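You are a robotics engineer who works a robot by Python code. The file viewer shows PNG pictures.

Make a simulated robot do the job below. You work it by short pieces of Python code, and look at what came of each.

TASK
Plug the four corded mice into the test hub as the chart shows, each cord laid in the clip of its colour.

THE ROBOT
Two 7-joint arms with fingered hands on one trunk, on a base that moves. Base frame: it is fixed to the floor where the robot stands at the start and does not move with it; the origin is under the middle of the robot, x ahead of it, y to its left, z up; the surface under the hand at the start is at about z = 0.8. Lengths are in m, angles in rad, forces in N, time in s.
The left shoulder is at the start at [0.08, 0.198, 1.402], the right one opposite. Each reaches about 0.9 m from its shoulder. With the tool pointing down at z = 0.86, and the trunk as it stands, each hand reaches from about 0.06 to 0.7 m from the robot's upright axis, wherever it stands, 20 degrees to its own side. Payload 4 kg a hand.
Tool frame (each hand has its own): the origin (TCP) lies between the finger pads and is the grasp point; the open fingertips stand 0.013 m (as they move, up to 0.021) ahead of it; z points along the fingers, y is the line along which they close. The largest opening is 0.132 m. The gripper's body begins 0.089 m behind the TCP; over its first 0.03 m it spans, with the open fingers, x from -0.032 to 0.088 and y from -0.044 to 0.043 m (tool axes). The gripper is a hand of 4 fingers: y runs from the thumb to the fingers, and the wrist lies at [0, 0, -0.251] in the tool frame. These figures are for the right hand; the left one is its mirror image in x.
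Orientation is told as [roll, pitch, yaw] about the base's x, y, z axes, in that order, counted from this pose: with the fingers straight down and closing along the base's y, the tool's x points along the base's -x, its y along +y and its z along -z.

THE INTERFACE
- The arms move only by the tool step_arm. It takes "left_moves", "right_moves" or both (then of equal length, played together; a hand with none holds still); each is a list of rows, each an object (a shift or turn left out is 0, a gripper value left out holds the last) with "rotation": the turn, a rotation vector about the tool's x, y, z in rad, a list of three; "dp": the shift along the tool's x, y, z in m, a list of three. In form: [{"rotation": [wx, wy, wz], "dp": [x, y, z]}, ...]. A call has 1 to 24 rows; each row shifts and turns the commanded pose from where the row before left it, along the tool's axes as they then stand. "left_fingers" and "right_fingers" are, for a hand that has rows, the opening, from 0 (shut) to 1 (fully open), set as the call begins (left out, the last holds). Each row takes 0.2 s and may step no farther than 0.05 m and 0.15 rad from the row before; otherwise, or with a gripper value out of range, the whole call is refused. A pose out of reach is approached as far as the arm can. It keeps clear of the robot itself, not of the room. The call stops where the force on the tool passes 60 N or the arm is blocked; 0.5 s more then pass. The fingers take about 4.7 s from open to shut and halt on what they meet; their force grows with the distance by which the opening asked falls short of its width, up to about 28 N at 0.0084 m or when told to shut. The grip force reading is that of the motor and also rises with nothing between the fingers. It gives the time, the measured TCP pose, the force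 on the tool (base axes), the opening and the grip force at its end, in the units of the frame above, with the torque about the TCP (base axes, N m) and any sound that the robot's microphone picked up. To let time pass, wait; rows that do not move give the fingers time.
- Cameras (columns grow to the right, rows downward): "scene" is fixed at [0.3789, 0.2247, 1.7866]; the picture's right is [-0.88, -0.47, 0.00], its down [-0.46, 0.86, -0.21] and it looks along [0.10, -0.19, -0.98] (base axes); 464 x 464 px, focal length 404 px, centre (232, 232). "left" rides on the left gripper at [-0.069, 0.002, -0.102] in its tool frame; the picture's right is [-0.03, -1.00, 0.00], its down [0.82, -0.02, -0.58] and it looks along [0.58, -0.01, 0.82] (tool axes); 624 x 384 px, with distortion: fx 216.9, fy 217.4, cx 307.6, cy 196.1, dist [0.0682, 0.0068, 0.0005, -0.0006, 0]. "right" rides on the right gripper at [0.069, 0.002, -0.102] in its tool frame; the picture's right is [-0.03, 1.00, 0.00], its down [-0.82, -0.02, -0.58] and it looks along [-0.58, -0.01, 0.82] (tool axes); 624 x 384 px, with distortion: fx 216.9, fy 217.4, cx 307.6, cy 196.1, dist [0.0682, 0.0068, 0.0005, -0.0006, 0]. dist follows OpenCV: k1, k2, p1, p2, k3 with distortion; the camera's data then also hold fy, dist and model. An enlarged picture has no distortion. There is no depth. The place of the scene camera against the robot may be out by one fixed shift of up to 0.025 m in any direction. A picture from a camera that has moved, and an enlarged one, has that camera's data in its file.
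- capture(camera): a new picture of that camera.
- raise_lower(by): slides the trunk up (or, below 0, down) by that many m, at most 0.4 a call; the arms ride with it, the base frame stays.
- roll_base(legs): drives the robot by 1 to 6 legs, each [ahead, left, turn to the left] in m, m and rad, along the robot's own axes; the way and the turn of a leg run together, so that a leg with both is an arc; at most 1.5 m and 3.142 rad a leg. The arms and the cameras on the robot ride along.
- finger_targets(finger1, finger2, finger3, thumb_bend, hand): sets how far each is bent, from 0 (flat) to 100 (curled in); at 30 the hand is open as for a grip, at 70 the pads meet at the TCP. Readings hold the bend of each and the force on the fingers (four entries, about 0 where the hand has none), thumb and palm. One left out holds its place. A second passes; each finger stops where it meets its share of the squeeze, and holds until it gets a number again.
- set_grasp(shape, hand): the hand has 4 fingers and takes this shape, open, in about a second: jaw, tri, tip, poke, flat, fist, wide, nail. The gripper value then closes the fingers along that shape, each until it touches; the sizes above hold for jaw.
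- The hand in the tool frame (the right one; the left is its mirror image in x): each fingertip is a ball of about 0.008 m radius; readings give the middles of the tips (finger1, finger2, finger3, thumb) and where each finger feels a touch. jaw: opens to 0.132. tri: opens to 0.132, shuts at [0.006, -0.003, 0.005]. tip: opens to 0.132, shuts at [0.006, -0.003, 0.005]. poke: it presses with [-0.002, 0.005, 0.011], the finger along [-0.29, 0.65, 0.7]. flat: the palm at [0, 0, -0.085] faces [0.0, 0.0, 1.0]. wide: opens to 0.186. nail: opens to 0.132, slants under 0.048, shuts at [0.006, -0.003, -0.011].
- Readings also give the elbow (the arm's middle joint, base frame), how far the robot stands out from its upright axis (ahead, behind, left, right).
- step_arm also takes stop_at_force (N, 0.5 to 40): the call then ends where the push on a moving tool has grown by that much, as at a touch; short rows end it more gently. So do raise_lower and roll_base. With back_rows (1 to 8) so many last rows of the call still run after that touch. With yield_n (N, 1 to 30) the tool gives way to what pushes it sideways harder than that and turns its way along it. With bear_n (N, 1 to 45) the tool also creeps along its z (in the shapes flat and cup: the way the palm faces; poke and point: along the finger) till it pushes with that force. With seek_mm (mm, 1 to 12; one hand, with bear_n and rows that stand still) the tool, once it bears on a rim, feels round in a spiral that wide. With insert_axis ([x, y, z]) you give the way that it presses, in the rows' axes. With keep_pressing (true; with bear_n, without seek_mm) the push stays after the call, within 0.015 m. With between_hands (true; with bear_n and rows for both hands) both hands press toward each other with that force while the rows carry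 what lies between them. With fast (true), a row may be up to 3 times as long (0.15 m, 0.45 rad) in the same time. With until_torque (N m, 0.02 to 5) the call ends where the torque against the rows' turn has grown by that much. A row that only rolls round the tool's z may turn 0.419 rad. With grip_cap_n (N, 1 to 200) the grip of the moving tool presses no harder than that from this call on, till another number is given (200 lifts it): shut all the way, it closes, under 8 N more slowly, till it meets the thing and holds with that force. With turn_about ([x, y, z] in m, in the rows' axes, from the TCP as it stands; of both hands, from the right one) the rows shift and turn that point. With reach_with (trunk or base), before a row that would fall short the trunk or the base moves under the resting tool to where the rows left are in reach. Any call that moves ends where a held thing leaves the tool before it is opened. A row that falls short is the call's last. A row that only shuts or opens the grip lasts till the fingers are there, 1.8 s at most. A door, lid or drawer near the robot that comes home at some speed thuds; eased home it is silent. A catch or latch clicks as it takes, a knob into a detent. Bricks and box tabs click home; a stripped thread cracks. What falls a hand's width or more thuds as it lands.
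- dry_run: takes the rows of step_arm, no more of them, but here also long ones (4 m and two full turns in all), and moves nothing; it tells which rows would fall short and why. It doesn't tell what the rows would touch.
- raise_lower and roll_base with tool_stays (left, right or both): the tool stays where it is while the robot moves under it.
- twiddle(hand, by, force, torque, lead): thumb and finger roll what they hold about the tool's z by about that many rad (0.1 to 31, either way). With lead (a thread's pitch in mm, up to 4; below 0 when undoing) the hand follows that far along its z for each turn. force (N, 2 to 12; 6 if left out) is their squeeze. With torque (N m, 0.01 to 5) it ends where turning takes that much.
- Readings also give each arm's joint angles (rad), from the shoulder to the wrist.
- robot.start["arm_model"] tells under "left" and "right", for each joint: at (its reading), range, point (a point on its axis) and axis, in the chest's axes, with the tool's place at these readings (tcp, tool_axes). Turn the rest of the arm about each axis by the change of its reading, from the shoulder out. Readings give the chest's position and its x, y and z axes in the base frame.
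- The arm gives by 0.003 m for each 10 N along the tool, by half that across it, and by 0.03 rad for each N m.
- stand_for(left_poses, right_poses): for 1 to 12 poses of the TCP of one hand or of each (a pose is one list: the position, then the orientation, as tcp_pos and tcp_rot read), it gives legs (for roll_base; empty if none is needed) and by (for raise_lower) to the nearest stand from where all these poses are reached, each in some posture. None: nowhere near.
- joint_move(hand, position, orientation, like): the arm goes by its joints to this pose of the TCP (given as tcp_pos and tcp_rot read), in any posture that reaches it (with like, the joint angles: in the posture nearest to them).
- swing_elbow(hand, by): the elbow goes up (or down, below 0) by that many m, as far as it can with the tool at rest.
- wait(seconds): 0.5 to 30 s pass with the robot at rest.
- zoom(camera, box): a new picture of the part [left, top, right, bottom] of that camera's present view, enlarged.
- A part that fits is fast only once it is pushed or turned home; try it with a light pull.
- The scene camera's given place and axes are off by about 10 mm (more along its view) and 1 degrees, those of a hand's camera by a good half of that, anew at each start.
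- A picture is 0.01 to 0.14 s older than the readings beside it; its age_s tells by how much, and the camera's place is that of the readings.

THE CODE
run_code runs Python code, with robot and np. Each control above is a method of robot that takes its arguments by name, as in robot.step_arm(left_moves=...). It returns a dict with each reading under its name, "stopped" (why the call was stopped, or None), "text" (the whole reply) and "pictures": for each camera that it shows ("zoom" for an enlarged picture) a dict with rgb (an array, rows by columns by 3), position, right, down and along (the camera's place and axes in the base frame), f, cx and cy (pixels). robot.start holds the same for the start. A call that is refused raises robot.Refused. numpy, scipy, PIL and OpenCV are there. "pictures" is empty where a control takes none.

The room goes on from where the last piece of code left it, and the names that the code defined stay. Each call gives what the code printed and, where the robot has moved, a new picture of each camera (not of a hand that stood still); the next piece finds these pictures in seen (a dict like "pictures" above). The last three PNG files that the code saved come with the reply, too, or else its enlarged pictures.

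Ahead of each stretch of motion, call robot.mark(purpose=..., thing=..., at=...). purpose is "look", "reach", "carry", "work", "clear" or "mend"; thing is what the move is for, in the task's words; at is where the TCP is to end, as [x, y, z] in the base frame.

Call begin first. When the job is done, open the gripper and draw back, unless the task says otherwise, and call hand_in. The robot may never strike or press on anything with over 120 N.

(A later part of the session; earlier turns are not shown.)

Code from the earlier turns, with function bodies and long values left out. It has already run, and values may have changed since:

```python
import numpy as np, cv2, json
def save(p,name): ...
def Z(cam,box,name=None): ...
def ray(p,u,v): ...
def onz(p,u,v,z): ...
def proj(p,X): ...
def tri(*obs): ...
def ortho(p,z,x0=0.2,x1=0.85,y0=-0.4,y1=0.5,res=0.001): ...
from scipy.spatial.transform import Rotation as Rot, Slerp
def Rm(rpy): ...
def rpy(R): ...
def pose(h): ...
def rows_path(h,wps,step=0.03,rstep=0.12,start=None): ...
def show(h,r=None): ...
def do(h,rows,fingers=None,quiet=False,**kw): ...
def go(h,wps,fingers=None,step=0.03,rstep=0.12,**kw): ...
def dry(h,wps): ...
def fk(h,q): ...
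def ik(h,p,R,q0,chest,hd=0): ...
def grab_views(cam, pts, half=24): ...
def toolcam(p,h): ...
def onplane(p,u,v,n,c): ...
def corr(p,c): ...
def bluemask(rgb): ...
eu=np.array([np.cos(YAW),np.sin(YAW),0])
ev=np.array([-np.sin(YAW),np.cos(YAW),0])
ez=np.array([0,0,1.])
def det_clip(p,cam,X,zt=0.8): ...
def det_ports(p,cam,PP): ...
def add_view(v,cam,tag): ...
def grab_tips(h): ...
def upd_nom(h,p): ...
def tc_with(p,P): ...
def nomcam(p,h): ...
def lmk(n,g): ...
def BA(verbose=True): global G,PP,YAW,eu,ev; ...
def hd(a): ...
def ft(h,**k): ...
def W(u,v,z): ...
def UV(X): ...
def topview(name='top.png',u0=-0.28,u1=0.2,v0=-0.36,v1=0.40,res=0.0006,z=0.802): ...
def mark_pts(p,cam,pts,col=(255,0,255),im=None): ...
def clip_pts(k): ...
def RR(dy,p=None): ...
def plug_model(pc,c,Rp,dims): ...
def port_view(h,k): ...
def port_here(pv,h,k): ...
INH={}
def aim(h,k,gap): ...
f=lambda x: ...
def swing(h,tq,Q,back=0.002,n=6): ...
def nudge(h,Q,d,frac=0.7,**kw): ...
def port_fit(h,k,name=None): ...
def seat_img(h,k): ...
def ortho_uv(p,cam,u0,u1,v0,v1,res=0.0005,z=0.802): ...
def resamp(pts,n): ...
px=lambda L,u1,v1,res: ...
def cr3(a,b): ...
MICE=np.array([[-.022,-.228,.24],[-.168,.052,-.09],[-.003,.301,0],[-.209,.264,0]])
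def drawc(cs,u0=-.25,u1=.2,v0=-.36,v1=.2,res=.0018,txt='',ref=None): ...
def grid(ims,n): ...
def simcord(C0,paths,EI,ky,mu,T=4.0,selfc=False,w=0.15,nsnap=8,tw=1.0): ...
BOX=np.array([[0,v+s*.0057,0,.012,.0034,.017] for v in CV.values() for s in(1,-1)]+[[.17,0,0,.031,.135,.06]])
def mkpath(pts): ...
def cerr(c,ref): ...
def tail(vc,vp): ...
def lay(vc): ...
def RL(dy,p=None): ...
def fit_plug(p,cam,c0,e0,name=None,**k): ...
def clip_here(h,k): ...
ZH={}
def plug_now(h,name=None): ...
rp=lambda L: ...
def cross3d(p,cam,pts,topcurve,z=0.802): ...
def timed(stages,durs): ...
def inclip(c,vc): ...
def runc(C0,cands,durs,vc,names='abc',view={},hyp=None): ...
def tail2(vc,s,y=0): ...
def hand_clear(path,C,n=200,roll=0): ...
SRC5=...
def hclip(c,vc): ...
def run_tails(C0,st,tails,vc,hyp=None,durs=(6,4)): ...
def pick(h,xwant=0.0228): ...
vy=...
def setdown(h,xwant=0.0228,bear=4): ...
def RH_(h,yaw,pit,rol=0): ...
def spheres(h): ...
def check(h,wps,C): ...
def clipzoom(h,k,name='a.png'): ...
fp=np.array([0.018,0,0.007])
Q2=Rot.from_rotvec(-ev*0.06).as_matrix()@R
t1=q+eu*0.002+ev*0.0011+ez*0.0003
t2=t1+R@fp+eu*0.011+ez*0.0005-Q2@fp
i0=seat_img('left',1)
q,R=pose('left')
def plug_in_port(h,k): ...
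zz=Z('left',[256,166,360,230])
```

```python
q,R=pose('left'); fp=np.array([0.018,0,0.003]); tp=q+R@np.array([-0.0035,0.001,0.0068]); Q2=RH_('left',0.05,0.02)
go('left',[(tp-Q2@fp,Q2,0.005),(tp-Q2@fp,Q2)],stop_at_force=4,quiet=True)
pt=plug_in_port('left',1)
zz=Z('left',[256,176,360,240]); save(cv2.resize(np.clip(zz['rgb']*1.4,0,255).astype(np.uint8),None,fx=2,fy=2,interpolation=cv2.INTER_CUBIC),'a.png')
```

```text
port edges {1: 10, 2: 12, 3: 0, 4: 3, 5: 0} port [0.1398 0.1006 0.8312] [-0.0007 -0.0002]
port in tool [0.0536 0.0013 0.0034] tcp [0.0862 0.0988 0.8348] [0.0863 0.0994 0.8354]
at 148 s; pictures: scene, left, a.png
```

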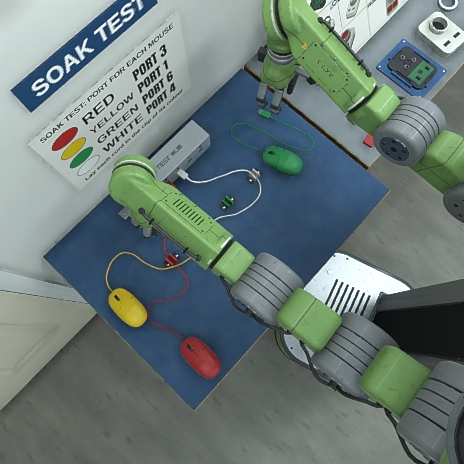

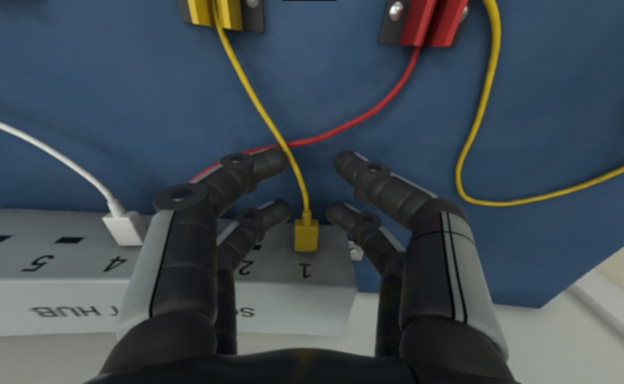

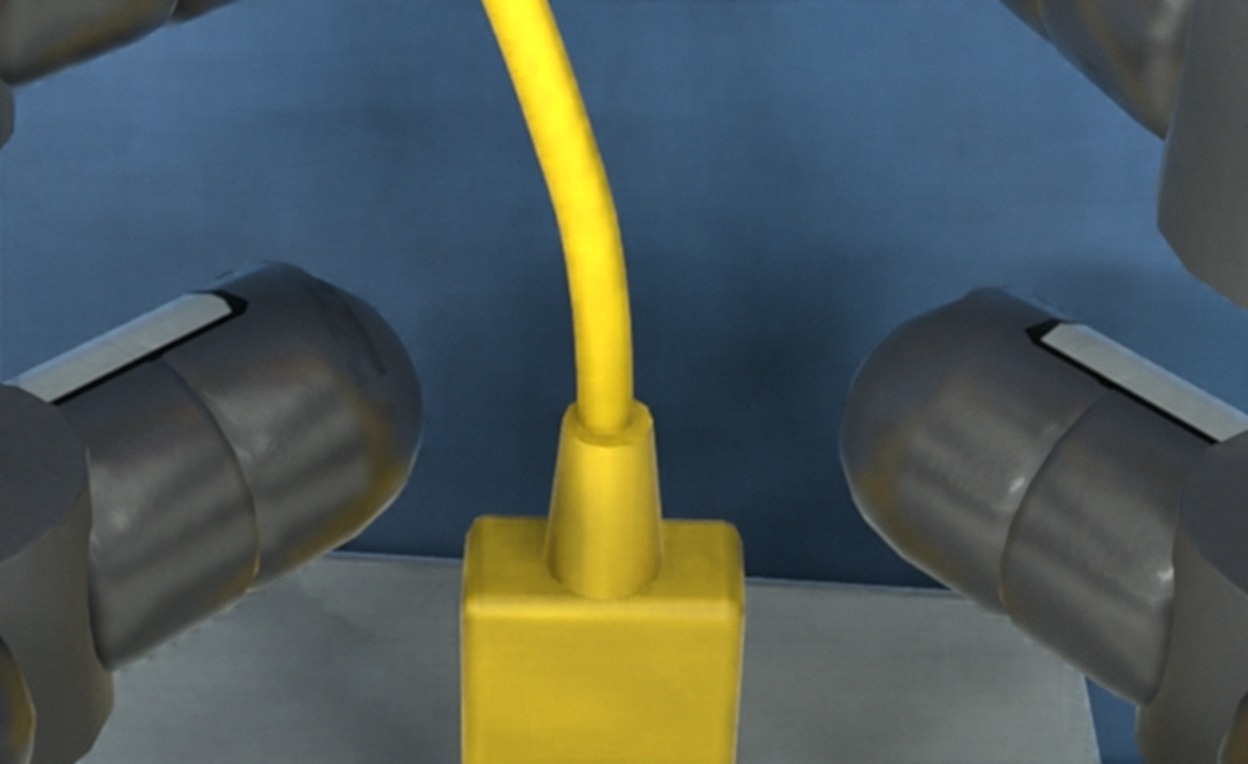

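```python
ft('left',finger2=69,finger3=69.6)
q,R=pose('left')
go('left',[(q+eu*0.0125+ez*0.001-ev*0.0003,None,0.0014)],stop_at_force=15)
save(cv2.resize(seat_img('left',1),None,fx=2,fy=2,interpolation=cv2.INTER_CUBIC),'a.png')
```

```text
t 150.1 stopped None
  tcp_pos [0.6558, 0.0765, 0.8348]
  tcp_rot [-0.003, -0.017, 2.91]
  force [-2.3, 0.2, -0.5]
  moment [0.0, -0.01, 0.0]
  finger_gap 0.0265
  grip_force 1.5
  bend [62.0, 69.0, 69.0, 62.0]
  finger forces [0.1, 1.7, 0.6, 0.0, 0.0, 0.0]
  fingertips [[-0.0178, 0.0209, 0.0048], [0.0184, 0.0094, 0.0064], [0.0182, -0.0093, 0.0061], [-0.0177, -0.0205, 0.0056]]
  joint angles [-0.208, 0.752, 0.382, 0.55, 2.421, 2.101, 0.829]
  ['left_mean force: [-0.83, -0.3, -0.26]', 'left_touch: [-, [0.0238, 0.0072, 0.0054], [0.025, -0.0077, 0.0041], -]', 'right_mean force: [0.14, 0.08, 0.04]', 'chest position: [0.0026, -0.0001, 1.2498]']
t 152.5 stopped stopped in row 9 (left hand): the force on the tool changed by as much as was asked; the commanded pose now lies on the row's line, as far along as the tool got
  tcp_pos [0.66, 0.0742, 0.8305]
  tcp_rot [0.001, -0.037, 2.905]
  force [-7.9, 0.3, 0.9]
  moment [0.01, 0.01, -0.09]
  finger_gap 0.0265
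  grip_force 5.5
  bend [62.0, 68.0, 67.0, 62.0]
  finger forces [0.1, 8.7, 2.0, 0.0, 0.1, 0.0]
  fingertips [[-0.0178, 0.0209, 0.0048], [0.0188, 0.0114, 0.006], [0.0185, -0.011, 0.0078], [-0.0177, -0.0205, 0.0056]]
  joint angles [-0.209, 0.841, 0.297, 0.496, 2.452, 2.053, 0.855]
  ['left_touch: [-, [0.023, 0.0077, 0.005], [0.0226, -0.0063, 0.007], -]', "left joints allow a turn about the tool's z of: [3.84, -2.094]", 'chest position: [0.0026, -0.0002, 1.2498]', 'heard: snap', "stopped in row 9 (left hand): the force on the tool changed by as much as was asked; the commanded pose now lies on the row's line, as far along as the tool got"]
at 153 s; pictures: scene, left, a.png
```

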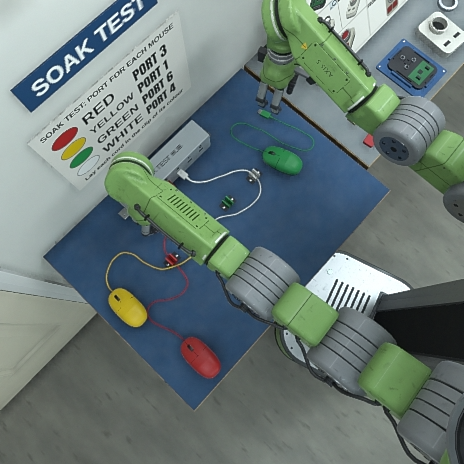

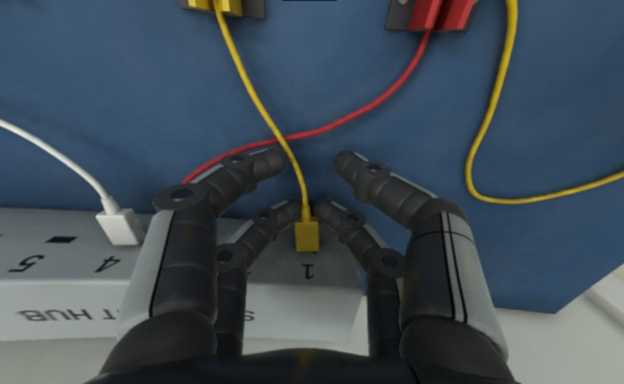

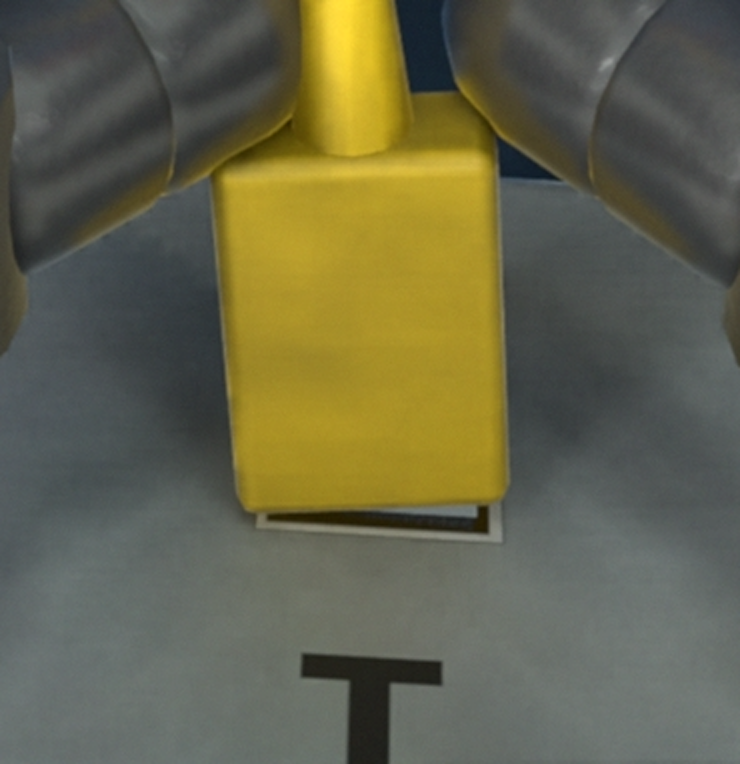

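```python
q,R=pose('left')
robot.mark(purpose='clear',thing='yellow mouse plug',at=(q-eu*0.01+ez*0.04).tolist())
go('left',[(q-eu*0.005+ez*0.002,None,0.002)],quiet=True)
ft('left',finger2=62,finger3=62)
save(cv2.resize(seat_img('left',1),None,fx=2,fy=2,interpolation=cv2.INTER_CUBIC),'a.png')
zz=Z('left',[70,175,174,260],'c.png')
zz=clipzoom('left','cy','b.png')
```

```text
t 154.6 stopped None
  tcp_pos [0.6575, 0.0748, 0.8331]
  tcp_rot [0.0, -0.032, 2.907]
  force [1.0, 0.5, 0.3]
  moment [0.02, 0.04, -0.03]
  finger_gap 0.0264
  grip_force 0.1
  bend [62.0, 62.0, 62.0, 62.0]
  finger forces [0.0, 0.0, 0.0, 0.1, 0.1, 0.0]
  fingertips [[-0.0178, 0.0209, 0.0048], [0.0181, 0.0202, 0.0055], [0.0183, -0.0218, 0.0055], [-0.0177, -0.0205, 0.0056]]
  joint angles [-0.211, 0.798, 0.342, 0.522, 2.431, 2.086, 0.838]
  ['left_mean force: [-0.37, 0.29, -0.48]', 'right_mean force: [0.04, 0.25, -0.06]', 'chest position: [0.0041, -0.0011, 1.2495]']
at 155 s; pictures: scene, left, a.png, c.png, b.png
```

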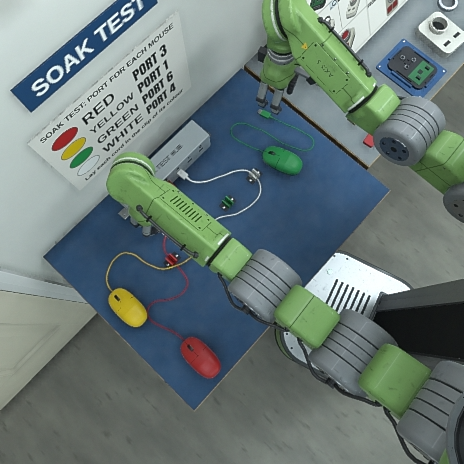

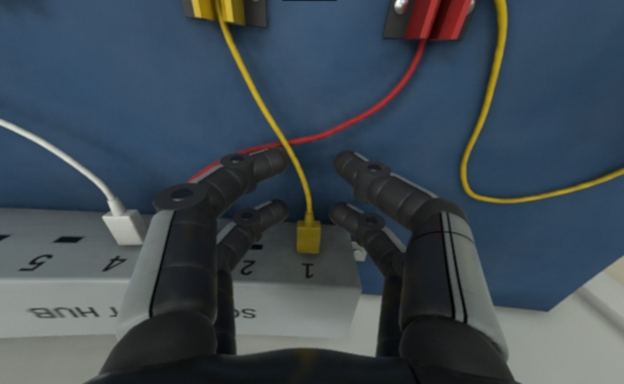

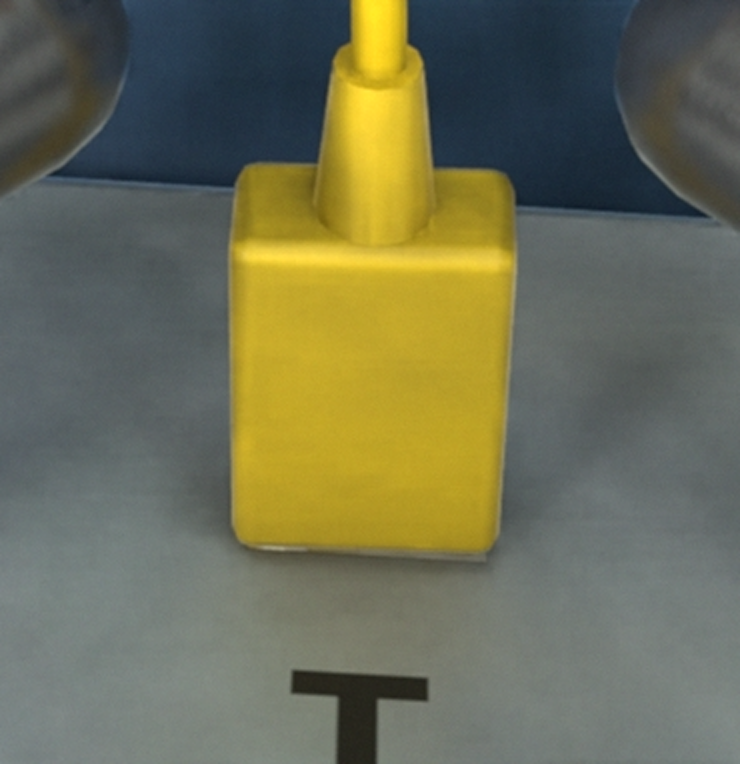

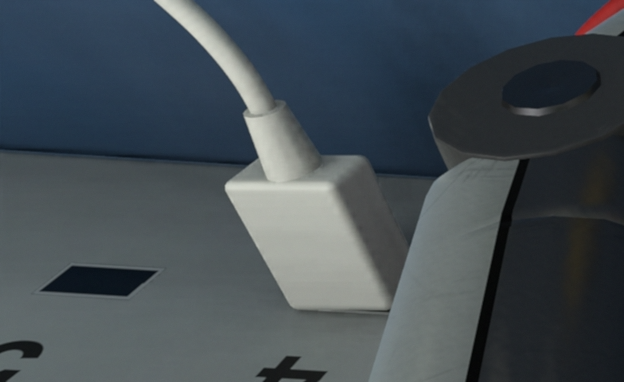

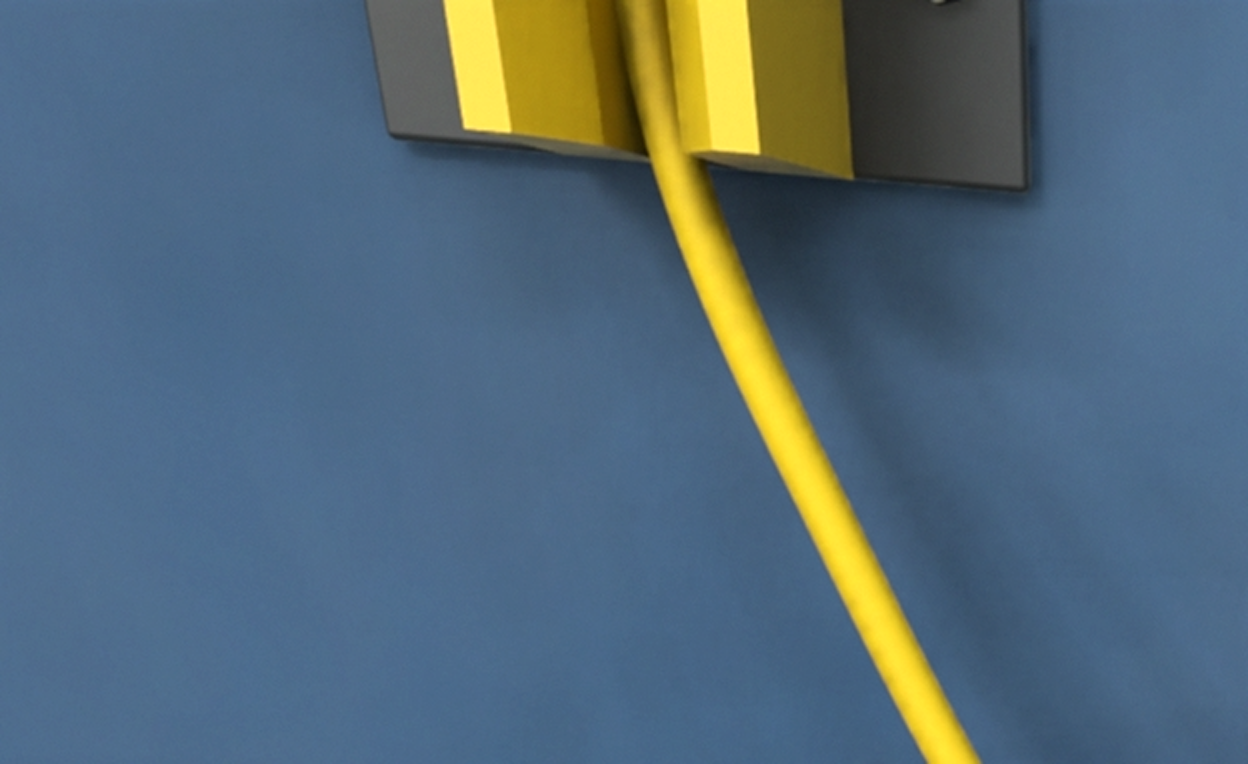

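```python
q,R=pose('left'); fp=np.array([0.018,0,0.005]); Q2=RH_('left',0.2,0.03); t1=q+R@fp-ev*0.002+ez*0.001-Q2@fp
go('left',[(t1,Q2,0.004),(t1+ez*0.024-ev*0.002,None,0.008),(W(0.03,0.075,0.868),RH_('left',0.1,0),0.016),(W(-0.02,0.052,0.866),RH_('left',0,0),0.016)],rstep=0.08,quiet=True)
zz=clipzoom('left','cy','a.png'); z2_=clipzoom('left','cr','c.png'); topview('b.png');
```

```text
at 158 s; pictures: scene, left, a.png, c.png, b.png
```

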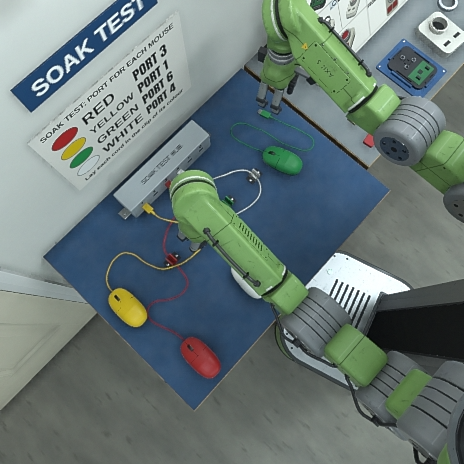

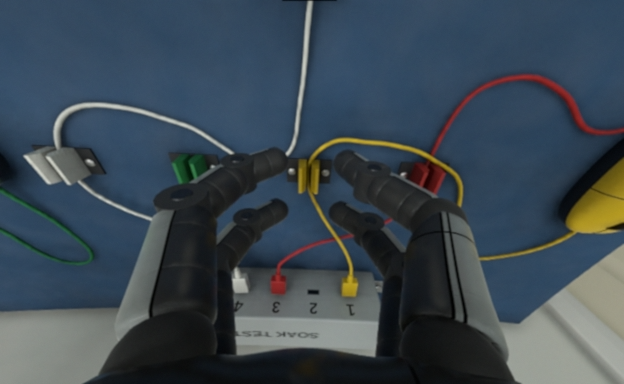

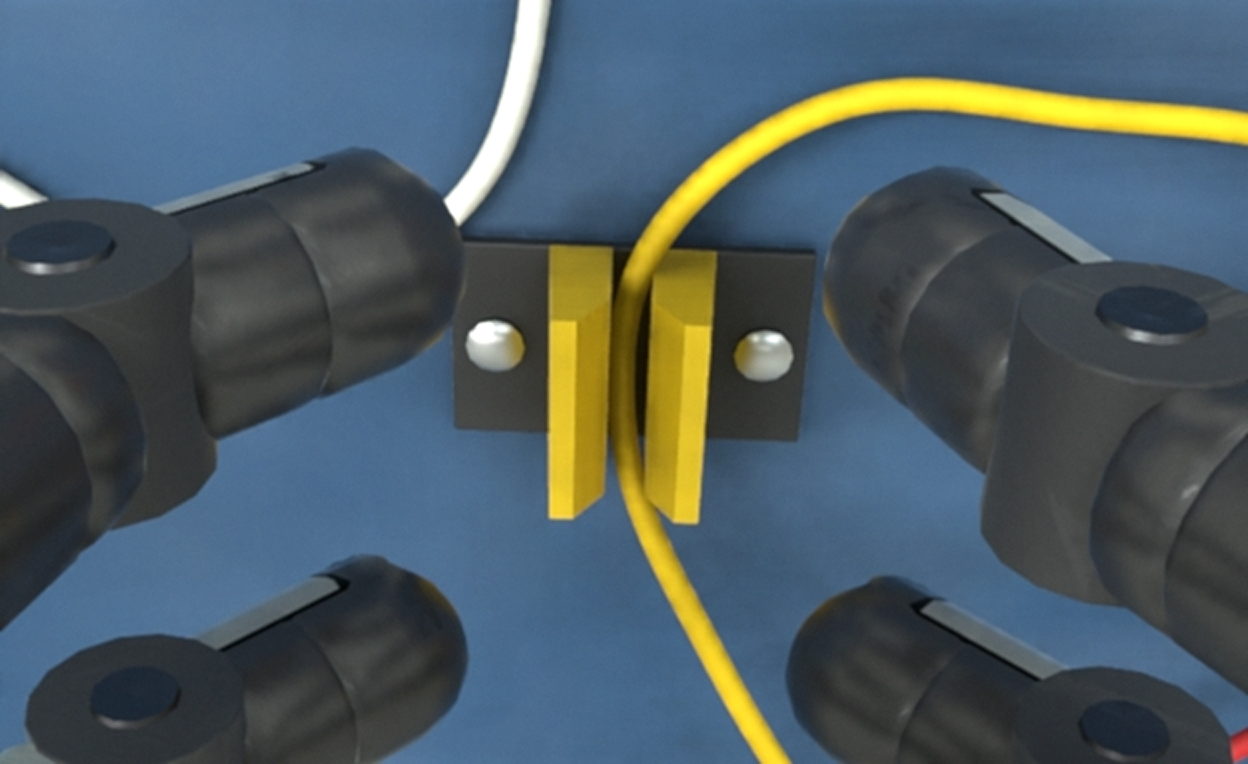

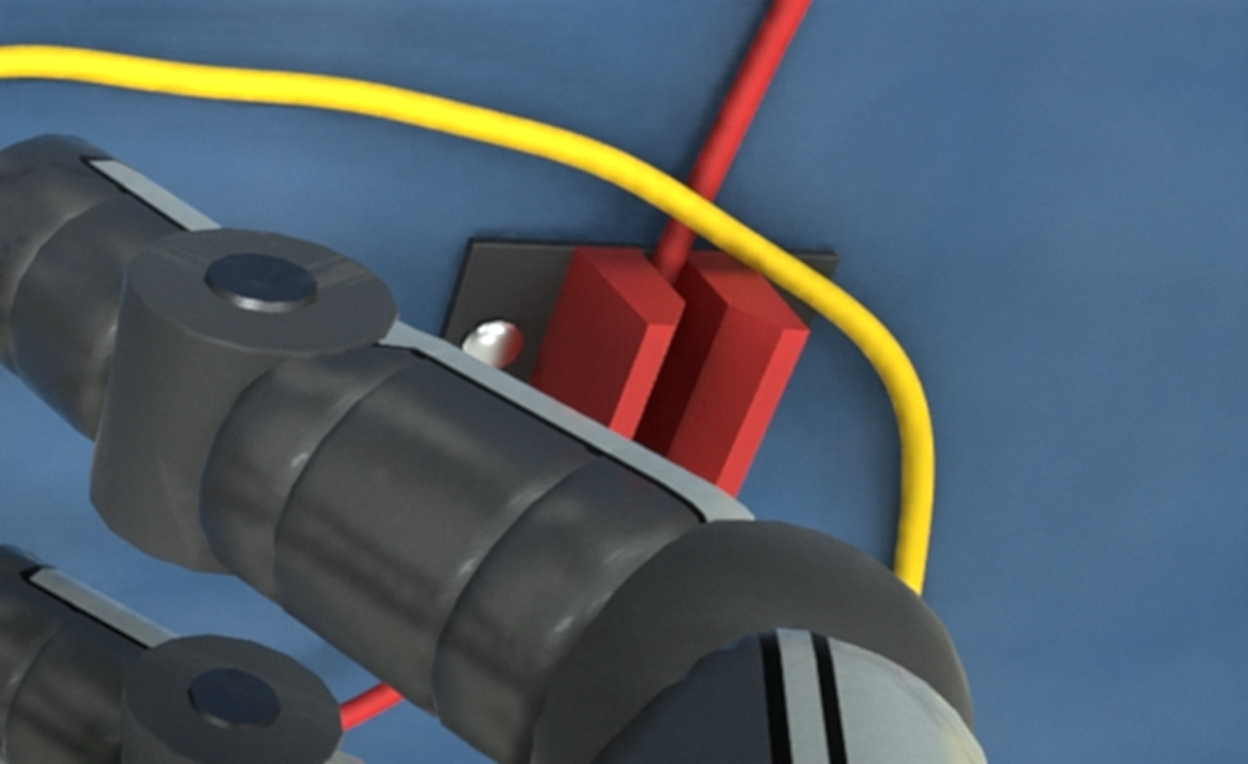

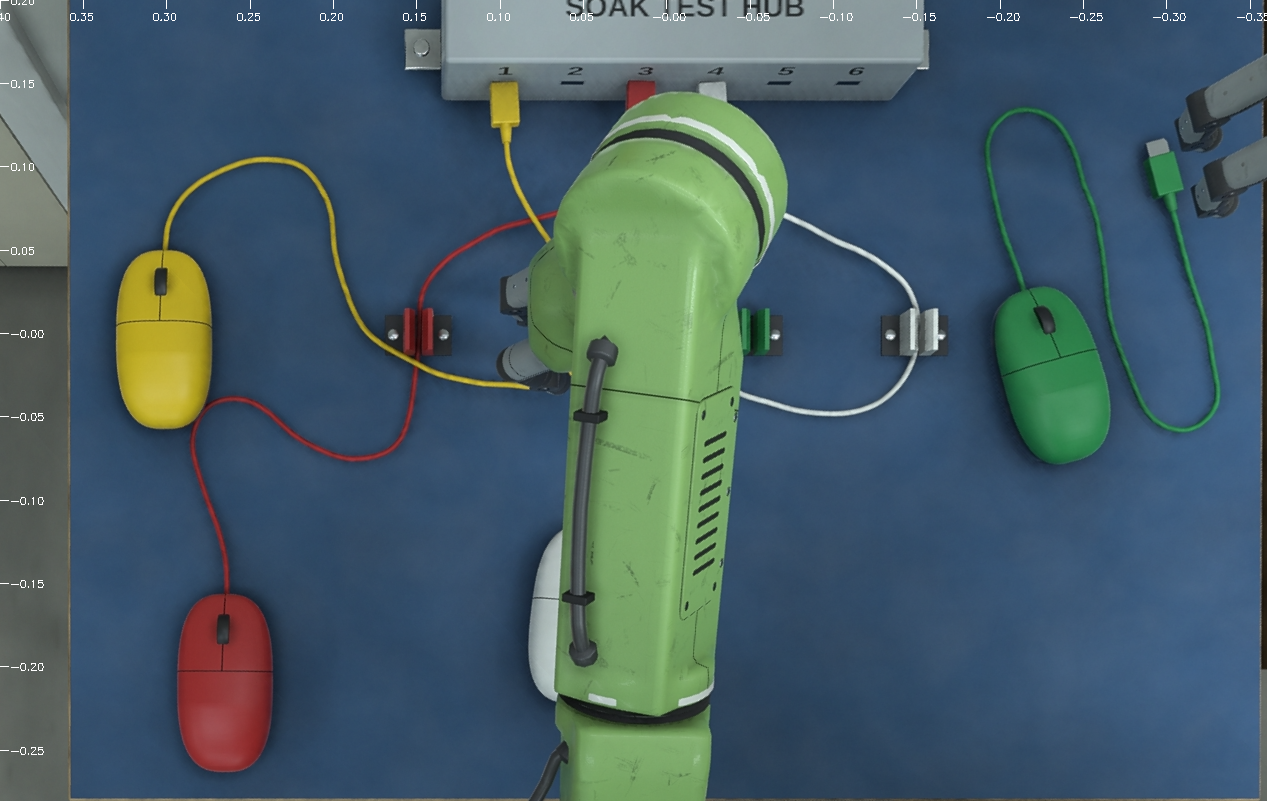

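```python
pc=corr(zz,'left'); cc=np.mean([UV(onz(pc,x/2,y/2,0.8017)) for x,y in [(495,345),(764,356)]],0); print(cc)
for uv,z in [((640,505),.812),((665,560),.8135),((690,610),.8148),((715,660),.816)]: print(UV(onz(pc,uv[0]/2,uv[1]/2,z))-[cc[0],cc[1]-vy,0])
fp=np.array([0.018,0,0.0025]); Q=RH_('left',0.3,0.2); tp=W(0.0235,vy+0.006,0.829)
robot.mark(purpose='work',thing='yellow cord, press it down in the yellow clip',at=(tp-ez*0.018-Q@fp).tolist())
ft('left',finger2=70,finger3=70)
go('left',[(tp+ez*0.012-Q@fp,Q,0.012),(tp-Q@fp,Q,0.006),(tp-Q@fp,Q)],rstep=0.08)
zz=Z('left',[240,130,380,250],'a.png'); cc,p=clip_here('left','cy')
```

```text
[-0.0009  0.0497  0.8017]
[0.0138 0.0515 0.812 ]
[0.0202 0.0546 0.8135]
[0.0262 0.0578 0.8148]
[0.0324 0.061  0.816 ]
t 158.8 stopped None
  tcp_pos [0.5393, 0.06, 0.865]
  tcp_rot [0.004, 0.002, 2.869]
  force [0.7, -0.1, 0.7]
  moment [0.0, 0.02, 0.01]
  finger_gap 0.0264
  grip_force 0.1
  bend [62.0, 70.0, 70.0, 62.0]
  finger forces [0.0, 0.1, 0.0, 0.0, 0.0, 0.0]
  fingertips [[-0.0178, 0.0209, 0.0048], [0.0181, 0.0081, 0.0051], [0.0184, -0.0094, 0.0051], [-0.0177, -0.0205, 0.0056]]
  joint angles [-0.29, 0.087, 1.002, 0.867, 2.121, 2.552, 0.565]
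  ['left_mean force: [-0.17, 0.12, 0.01]', 'right_mean force: [-0.17, -0.2, 0.06]', 'chest position: [0.0037, -0.0005, 1.2505]']
t 160.5 stopped None
  tcp_pos [0.5674, 0.0524, 0.8354]
  tcp_rot [-0.007, -0.202, -3.118]
  force [-0.3, 0.0, 0.7]
  moment [0.01, -0.01, 0.02]
  finger_gap 0.0264
  grip_force 0.0
  bend [62.0, 70.0, 70.0, 62.0]
  finger forces [0.0, 0.0, 0.0, 0.0, 0.0, 0.0]
  fingertips [[-0.0178, 0.0209, 0.0048], [0.0181, 0.0081, 0.0051], [0.0191, -0.0076, 0.0043], [-0.0177, -0.0205, 0.0056]]
  joint angles [-0.264, 0.499, 0.627, 0.634, 2.176, 2.546, 0.853]
  ["left joints allow a turn about the tool's z of: [4.014, -2.269]", 'chest position: [0.0038, -0.0005, 1.2505]']
screw [-0.001   0.0672  0.8017] 44.3
screw [-0.0011  0.0373  0.8017] 38.1
at 161 s; pictures: scene, left, a.png
```

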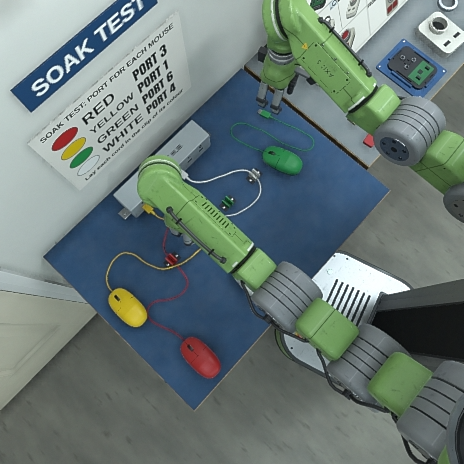

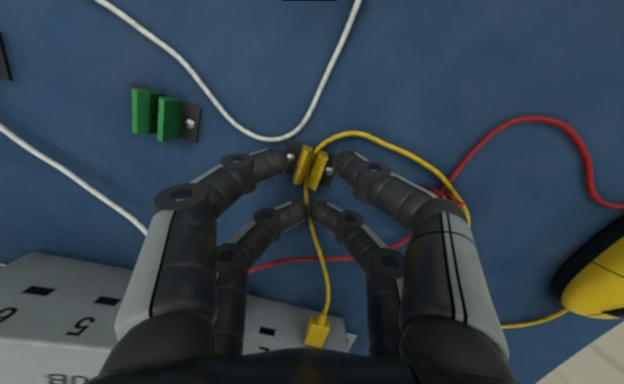

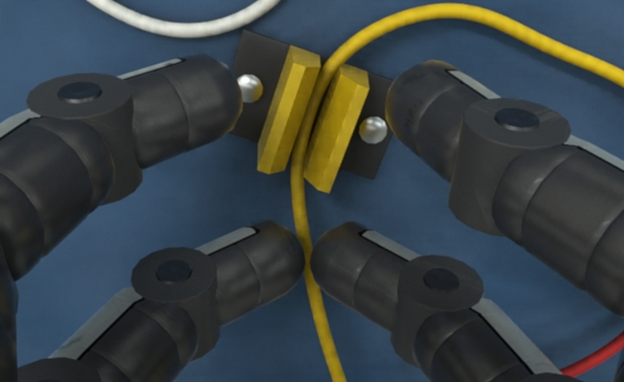

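```python
q,R=pose('left'); t1=q+R[:,1]*0.0018-ez*0.003; t2=t1.copy(); t2[2]=0.8195
go('left',[(t1,None,0.002),(t2,None,0.0022)]+[(t2,None)]*5,stop_at_force=4)
zz=Z('left',[256,130,386,230]); save(cv2.resize(np.clip(zz['rgb']*1.3,0,255).astype(np.uint8),None,fx=2,fy=2,interpolation=cv2.INTER_CUBIC),'a.png')
```

```text
t 164.0 stopped None
  tcp_pos [0.5669, 0.0498, 0.8202]
  tcp_rot [-0.005, -0.201, -3.117]
  force [-0.5, 0.6, 0.4]
  moment [0.02, -0.01, -0.01]
  finger_gap 0.0271
  grip_force 0.3
  bend [62.0, 70.0, 70.0, 62.0]
  finger forces [0.0, 0.1, 0.1, 0.1, 0.6, 0.1]
  fingertips [[-0.0178, 0.0209, 0.0048], [0.0181, 0.0081, 0.0051], [0.0191, -0.0076, 0.0043], [-0.0177, -0.0205, 0.0056]]
  joint angles [-0.269, 0.513, 0.562, 0.658, 2.22, 2.491, 0.901]
  ['left_mean force: [0.02, 0.47, 0.66]', 'left_touch: [-, -, -, [-0.0178, -0.0138, 0.0056]]', 'right_mean force: [0.01, -0.11, 0.09]', "left joints allow a turn about the tool's z of: [4.014, -2.269]", 'chest position: [0.004, -0.0005, 1.2505]']
at 164 s; pictures: scene, left, a.png
```

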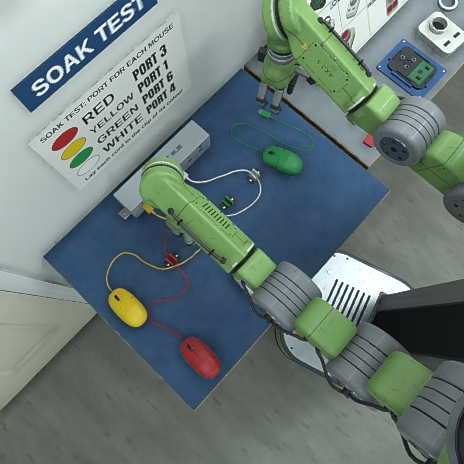

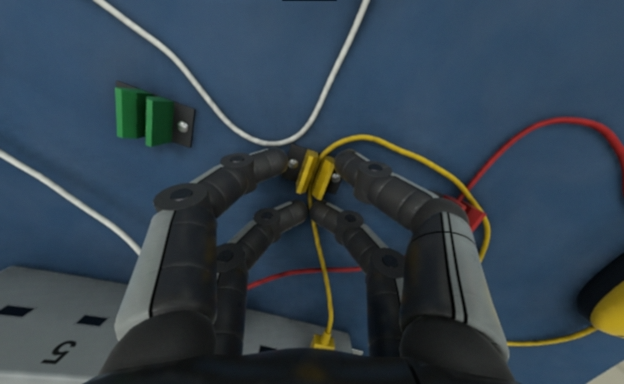

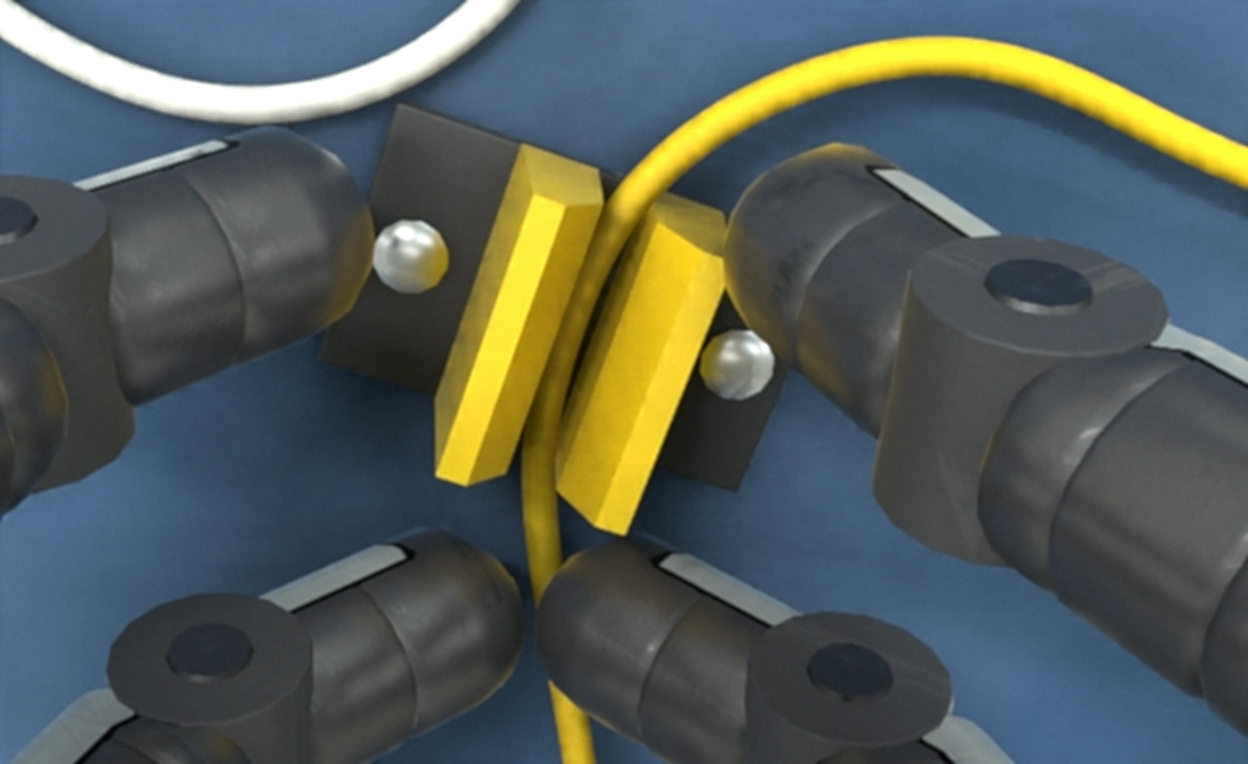

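```python
q,R=pose('left'); t2=q-ez*0.0016+ev*0.0008
go('left',[(t2,None,0.001)]+[(t2,None)]*4,stop_at_force=4,quiet=True)
robot.mark(purpose='clear',thing='yellow cord',at=W(-0.05,0.24,0.89).tolist())
q,R=pose('left')
go('left',[(q+ez*0.02+ev*0.001,None,0.005),(W(-0.02,0.058,0.864),RH_('left',0.05,0.05),0.012)],rstep=0.08,quiet=True)
zz=clipzoom('left','cy','a.png')
```

```text
at 168 s; pictures: scene, left, a.png
```

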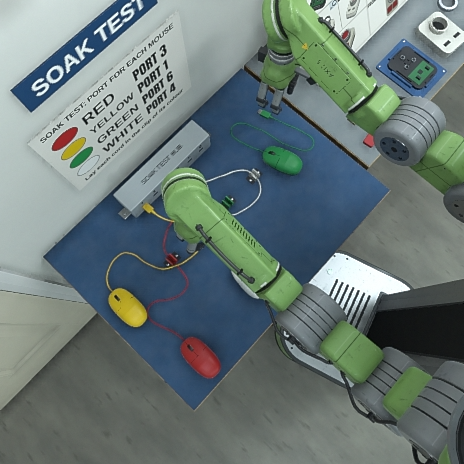

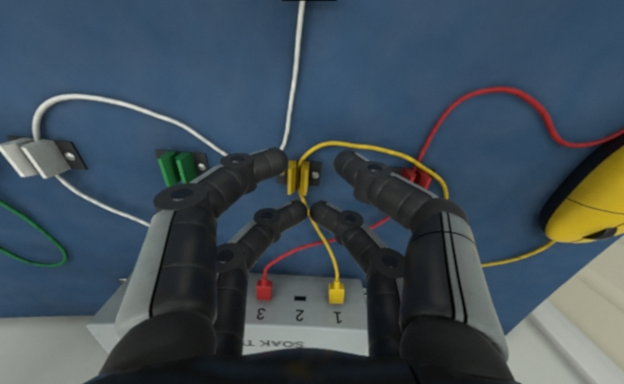

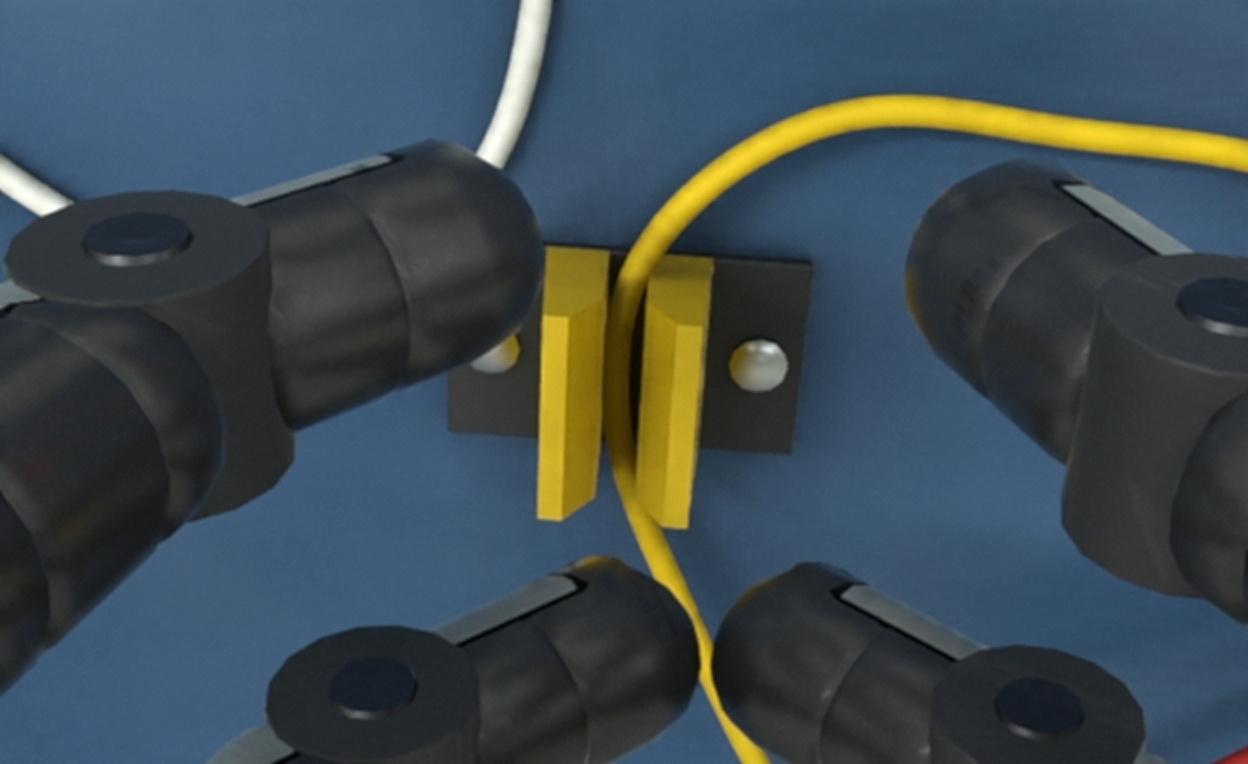

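```python
import inspect
print(SRC5)
tv=topview('tv.png',-0.25,0.25,-0.4,0.4,0.0007)
save(robot.capture(camera='right')['pictures']['right']['rgb'],'r.png')
Z('scene',[60,100,400,440],'s.png')
print(BOX,MICE)
```

```text
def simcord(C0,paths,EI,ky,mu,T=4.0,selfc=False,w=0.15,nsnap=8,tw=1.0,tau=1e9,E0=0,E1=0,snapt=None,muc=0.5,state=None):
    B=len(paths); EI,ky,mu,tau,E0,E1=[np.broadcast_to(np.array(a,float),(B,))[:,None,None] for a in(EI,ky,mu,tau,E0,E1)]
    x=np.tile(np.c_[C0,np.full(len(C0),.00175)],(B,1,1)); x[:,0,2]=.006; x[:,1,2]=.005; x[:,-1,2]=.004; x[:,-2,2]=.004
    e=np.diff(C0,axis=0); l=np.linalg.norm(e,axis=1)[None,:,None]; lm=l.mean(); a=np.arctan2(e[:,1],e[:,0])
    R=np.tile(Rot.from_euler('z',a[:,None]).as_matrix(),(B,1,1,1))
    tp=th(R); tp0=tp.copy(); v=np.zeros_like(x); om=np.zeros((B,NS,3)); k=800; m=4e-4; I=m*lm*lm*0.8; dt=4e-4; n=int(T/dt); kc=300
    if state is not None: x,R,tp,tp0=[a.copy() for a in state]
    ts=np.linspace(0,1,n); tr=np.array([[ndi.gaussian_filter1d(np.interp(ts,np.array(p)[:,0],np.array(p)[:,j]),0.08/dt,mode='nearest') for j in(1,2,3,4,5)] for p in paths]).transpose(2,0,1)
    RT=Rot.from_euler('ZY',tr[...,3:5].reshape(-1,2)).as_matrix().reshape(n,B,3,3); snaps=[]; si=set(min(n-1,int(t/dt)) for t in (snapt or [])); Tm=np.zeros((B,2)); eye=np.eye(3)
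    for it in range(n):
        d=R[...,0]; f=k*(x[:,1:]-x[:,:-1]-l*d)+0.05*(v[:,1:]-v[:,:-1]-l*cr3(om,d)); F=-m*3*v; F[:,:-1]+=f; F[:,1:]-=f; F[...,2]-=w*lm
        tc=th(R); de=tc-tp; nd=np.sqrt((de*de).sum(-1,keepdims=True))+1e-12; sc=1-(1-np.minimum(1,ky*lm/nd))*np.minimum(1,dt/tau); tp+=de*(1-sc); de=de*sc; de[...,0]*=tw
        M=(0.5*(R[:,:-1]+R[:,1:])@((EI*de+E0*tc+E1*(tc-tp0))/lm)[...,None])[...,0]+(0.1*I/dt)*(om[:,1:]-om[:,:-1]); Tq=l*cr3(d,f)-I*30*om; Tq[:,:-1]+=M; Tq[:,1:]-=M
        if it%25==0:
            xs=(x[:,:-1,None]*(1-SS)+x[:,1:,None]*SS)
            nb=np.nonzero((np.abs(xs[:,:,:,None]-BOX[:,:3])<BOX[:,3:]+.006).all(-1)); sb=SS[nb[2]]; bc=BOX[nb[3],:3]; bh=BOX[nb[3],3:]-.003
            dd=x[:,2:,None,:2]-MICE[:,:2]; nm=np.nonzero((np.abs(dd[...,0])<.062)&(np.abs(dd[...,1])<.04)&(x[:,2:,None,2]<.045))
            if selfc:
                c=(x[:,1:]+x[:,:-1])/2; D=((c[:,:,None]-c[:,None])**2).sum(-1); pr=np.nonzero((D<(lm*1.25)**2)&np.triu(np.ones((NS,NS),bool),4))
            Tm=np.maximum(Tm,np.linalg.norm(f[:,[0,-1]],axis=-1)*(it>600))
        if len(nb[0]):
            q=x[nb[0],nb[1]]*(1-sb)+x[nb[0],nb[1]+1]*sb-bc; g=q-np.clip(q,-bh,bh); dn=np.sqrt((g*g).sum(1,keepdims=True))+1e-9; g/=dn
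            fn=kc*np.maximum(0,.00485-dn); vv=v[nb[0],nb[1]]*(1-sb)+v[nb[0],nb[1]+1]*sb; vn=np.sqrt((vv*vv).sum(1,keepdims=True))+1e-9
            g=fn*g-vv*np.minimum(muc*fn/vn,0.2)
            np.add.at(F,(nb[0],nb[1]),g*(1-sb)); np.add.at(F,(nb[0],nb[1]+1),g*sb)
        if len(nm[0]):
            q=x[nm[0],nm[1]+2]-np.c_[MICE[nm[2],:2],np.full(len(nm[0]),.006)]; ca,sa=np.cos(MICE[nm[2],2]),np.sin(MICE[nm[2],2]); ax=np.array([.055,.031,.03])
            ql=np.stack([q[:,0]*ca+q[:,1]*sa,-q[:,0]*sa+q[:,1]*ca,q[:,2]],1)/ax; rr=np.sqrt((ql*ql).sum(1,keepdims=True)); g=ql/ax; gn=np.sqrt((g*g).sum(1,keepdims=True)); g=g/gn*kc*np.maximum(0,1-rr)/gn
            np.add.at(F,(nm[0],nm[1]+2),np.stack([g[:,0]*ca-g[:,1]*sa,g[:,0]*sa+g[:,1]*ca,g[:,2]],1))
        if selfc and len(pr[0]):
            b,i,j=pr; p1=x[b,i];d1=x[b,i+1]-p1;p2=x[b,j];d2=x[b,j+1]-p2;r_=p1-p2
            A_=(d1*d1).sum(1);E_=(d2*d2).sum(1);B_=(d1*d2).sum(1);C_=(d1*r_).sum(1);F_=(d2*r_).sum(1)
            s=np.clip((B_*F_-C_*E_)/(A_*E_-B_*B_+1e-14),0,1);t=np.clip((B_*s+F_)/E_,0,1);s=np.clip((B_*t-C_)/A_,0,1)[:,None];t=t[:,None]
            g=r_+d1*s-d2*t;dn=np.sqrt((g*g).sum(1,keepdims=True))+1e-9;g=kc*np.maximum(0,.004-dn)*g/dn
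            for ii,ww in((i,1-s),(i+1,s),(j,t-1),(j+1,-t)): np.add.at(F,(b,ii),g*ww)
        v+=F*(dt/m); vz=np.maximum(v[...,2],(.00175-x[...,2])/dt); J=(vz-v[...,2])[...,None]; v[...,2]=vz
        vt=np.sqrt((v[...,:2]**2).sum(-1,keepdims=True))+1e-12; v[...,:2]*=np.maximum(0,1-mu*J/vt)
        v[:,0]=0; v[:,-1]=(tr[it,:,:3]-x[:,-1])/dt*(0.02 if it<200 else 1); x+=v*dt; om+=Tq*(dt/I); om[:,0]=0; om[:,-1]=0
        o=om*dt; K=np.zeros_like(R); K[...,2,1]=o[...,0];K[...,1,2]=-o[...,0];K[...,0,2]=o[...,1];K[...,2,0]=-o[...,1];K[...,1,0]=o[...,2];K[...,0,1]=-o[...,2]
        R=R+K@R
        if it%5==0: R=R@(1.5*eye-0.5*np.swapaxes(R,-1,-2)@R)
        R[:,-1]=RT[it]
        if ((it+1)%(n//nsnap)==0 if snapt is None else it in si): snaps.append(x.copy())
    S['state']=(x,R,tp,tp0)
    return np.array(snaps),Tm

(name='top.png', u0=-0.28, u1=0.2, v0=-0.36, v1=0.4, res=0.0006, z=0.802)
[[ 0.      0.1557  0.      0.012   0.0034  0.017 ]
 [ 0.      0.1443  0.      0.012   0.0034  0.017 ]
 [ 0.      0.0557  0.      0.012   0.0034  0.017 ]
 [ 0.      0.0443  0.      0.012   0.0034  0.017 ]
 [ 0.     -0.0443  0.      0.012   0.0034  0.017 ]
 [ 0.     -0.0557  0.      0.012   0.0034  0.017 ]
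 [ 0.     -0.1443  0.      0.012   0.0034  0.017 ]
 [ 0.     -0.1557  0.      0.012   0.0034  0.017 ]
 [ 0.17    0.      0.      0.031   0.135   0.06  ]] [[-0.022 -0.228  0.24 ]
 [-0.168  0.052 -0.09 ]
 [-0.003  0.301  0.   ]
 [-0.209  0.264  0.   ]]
at 168 s; pictures: tv.png, r.png, s.png
```

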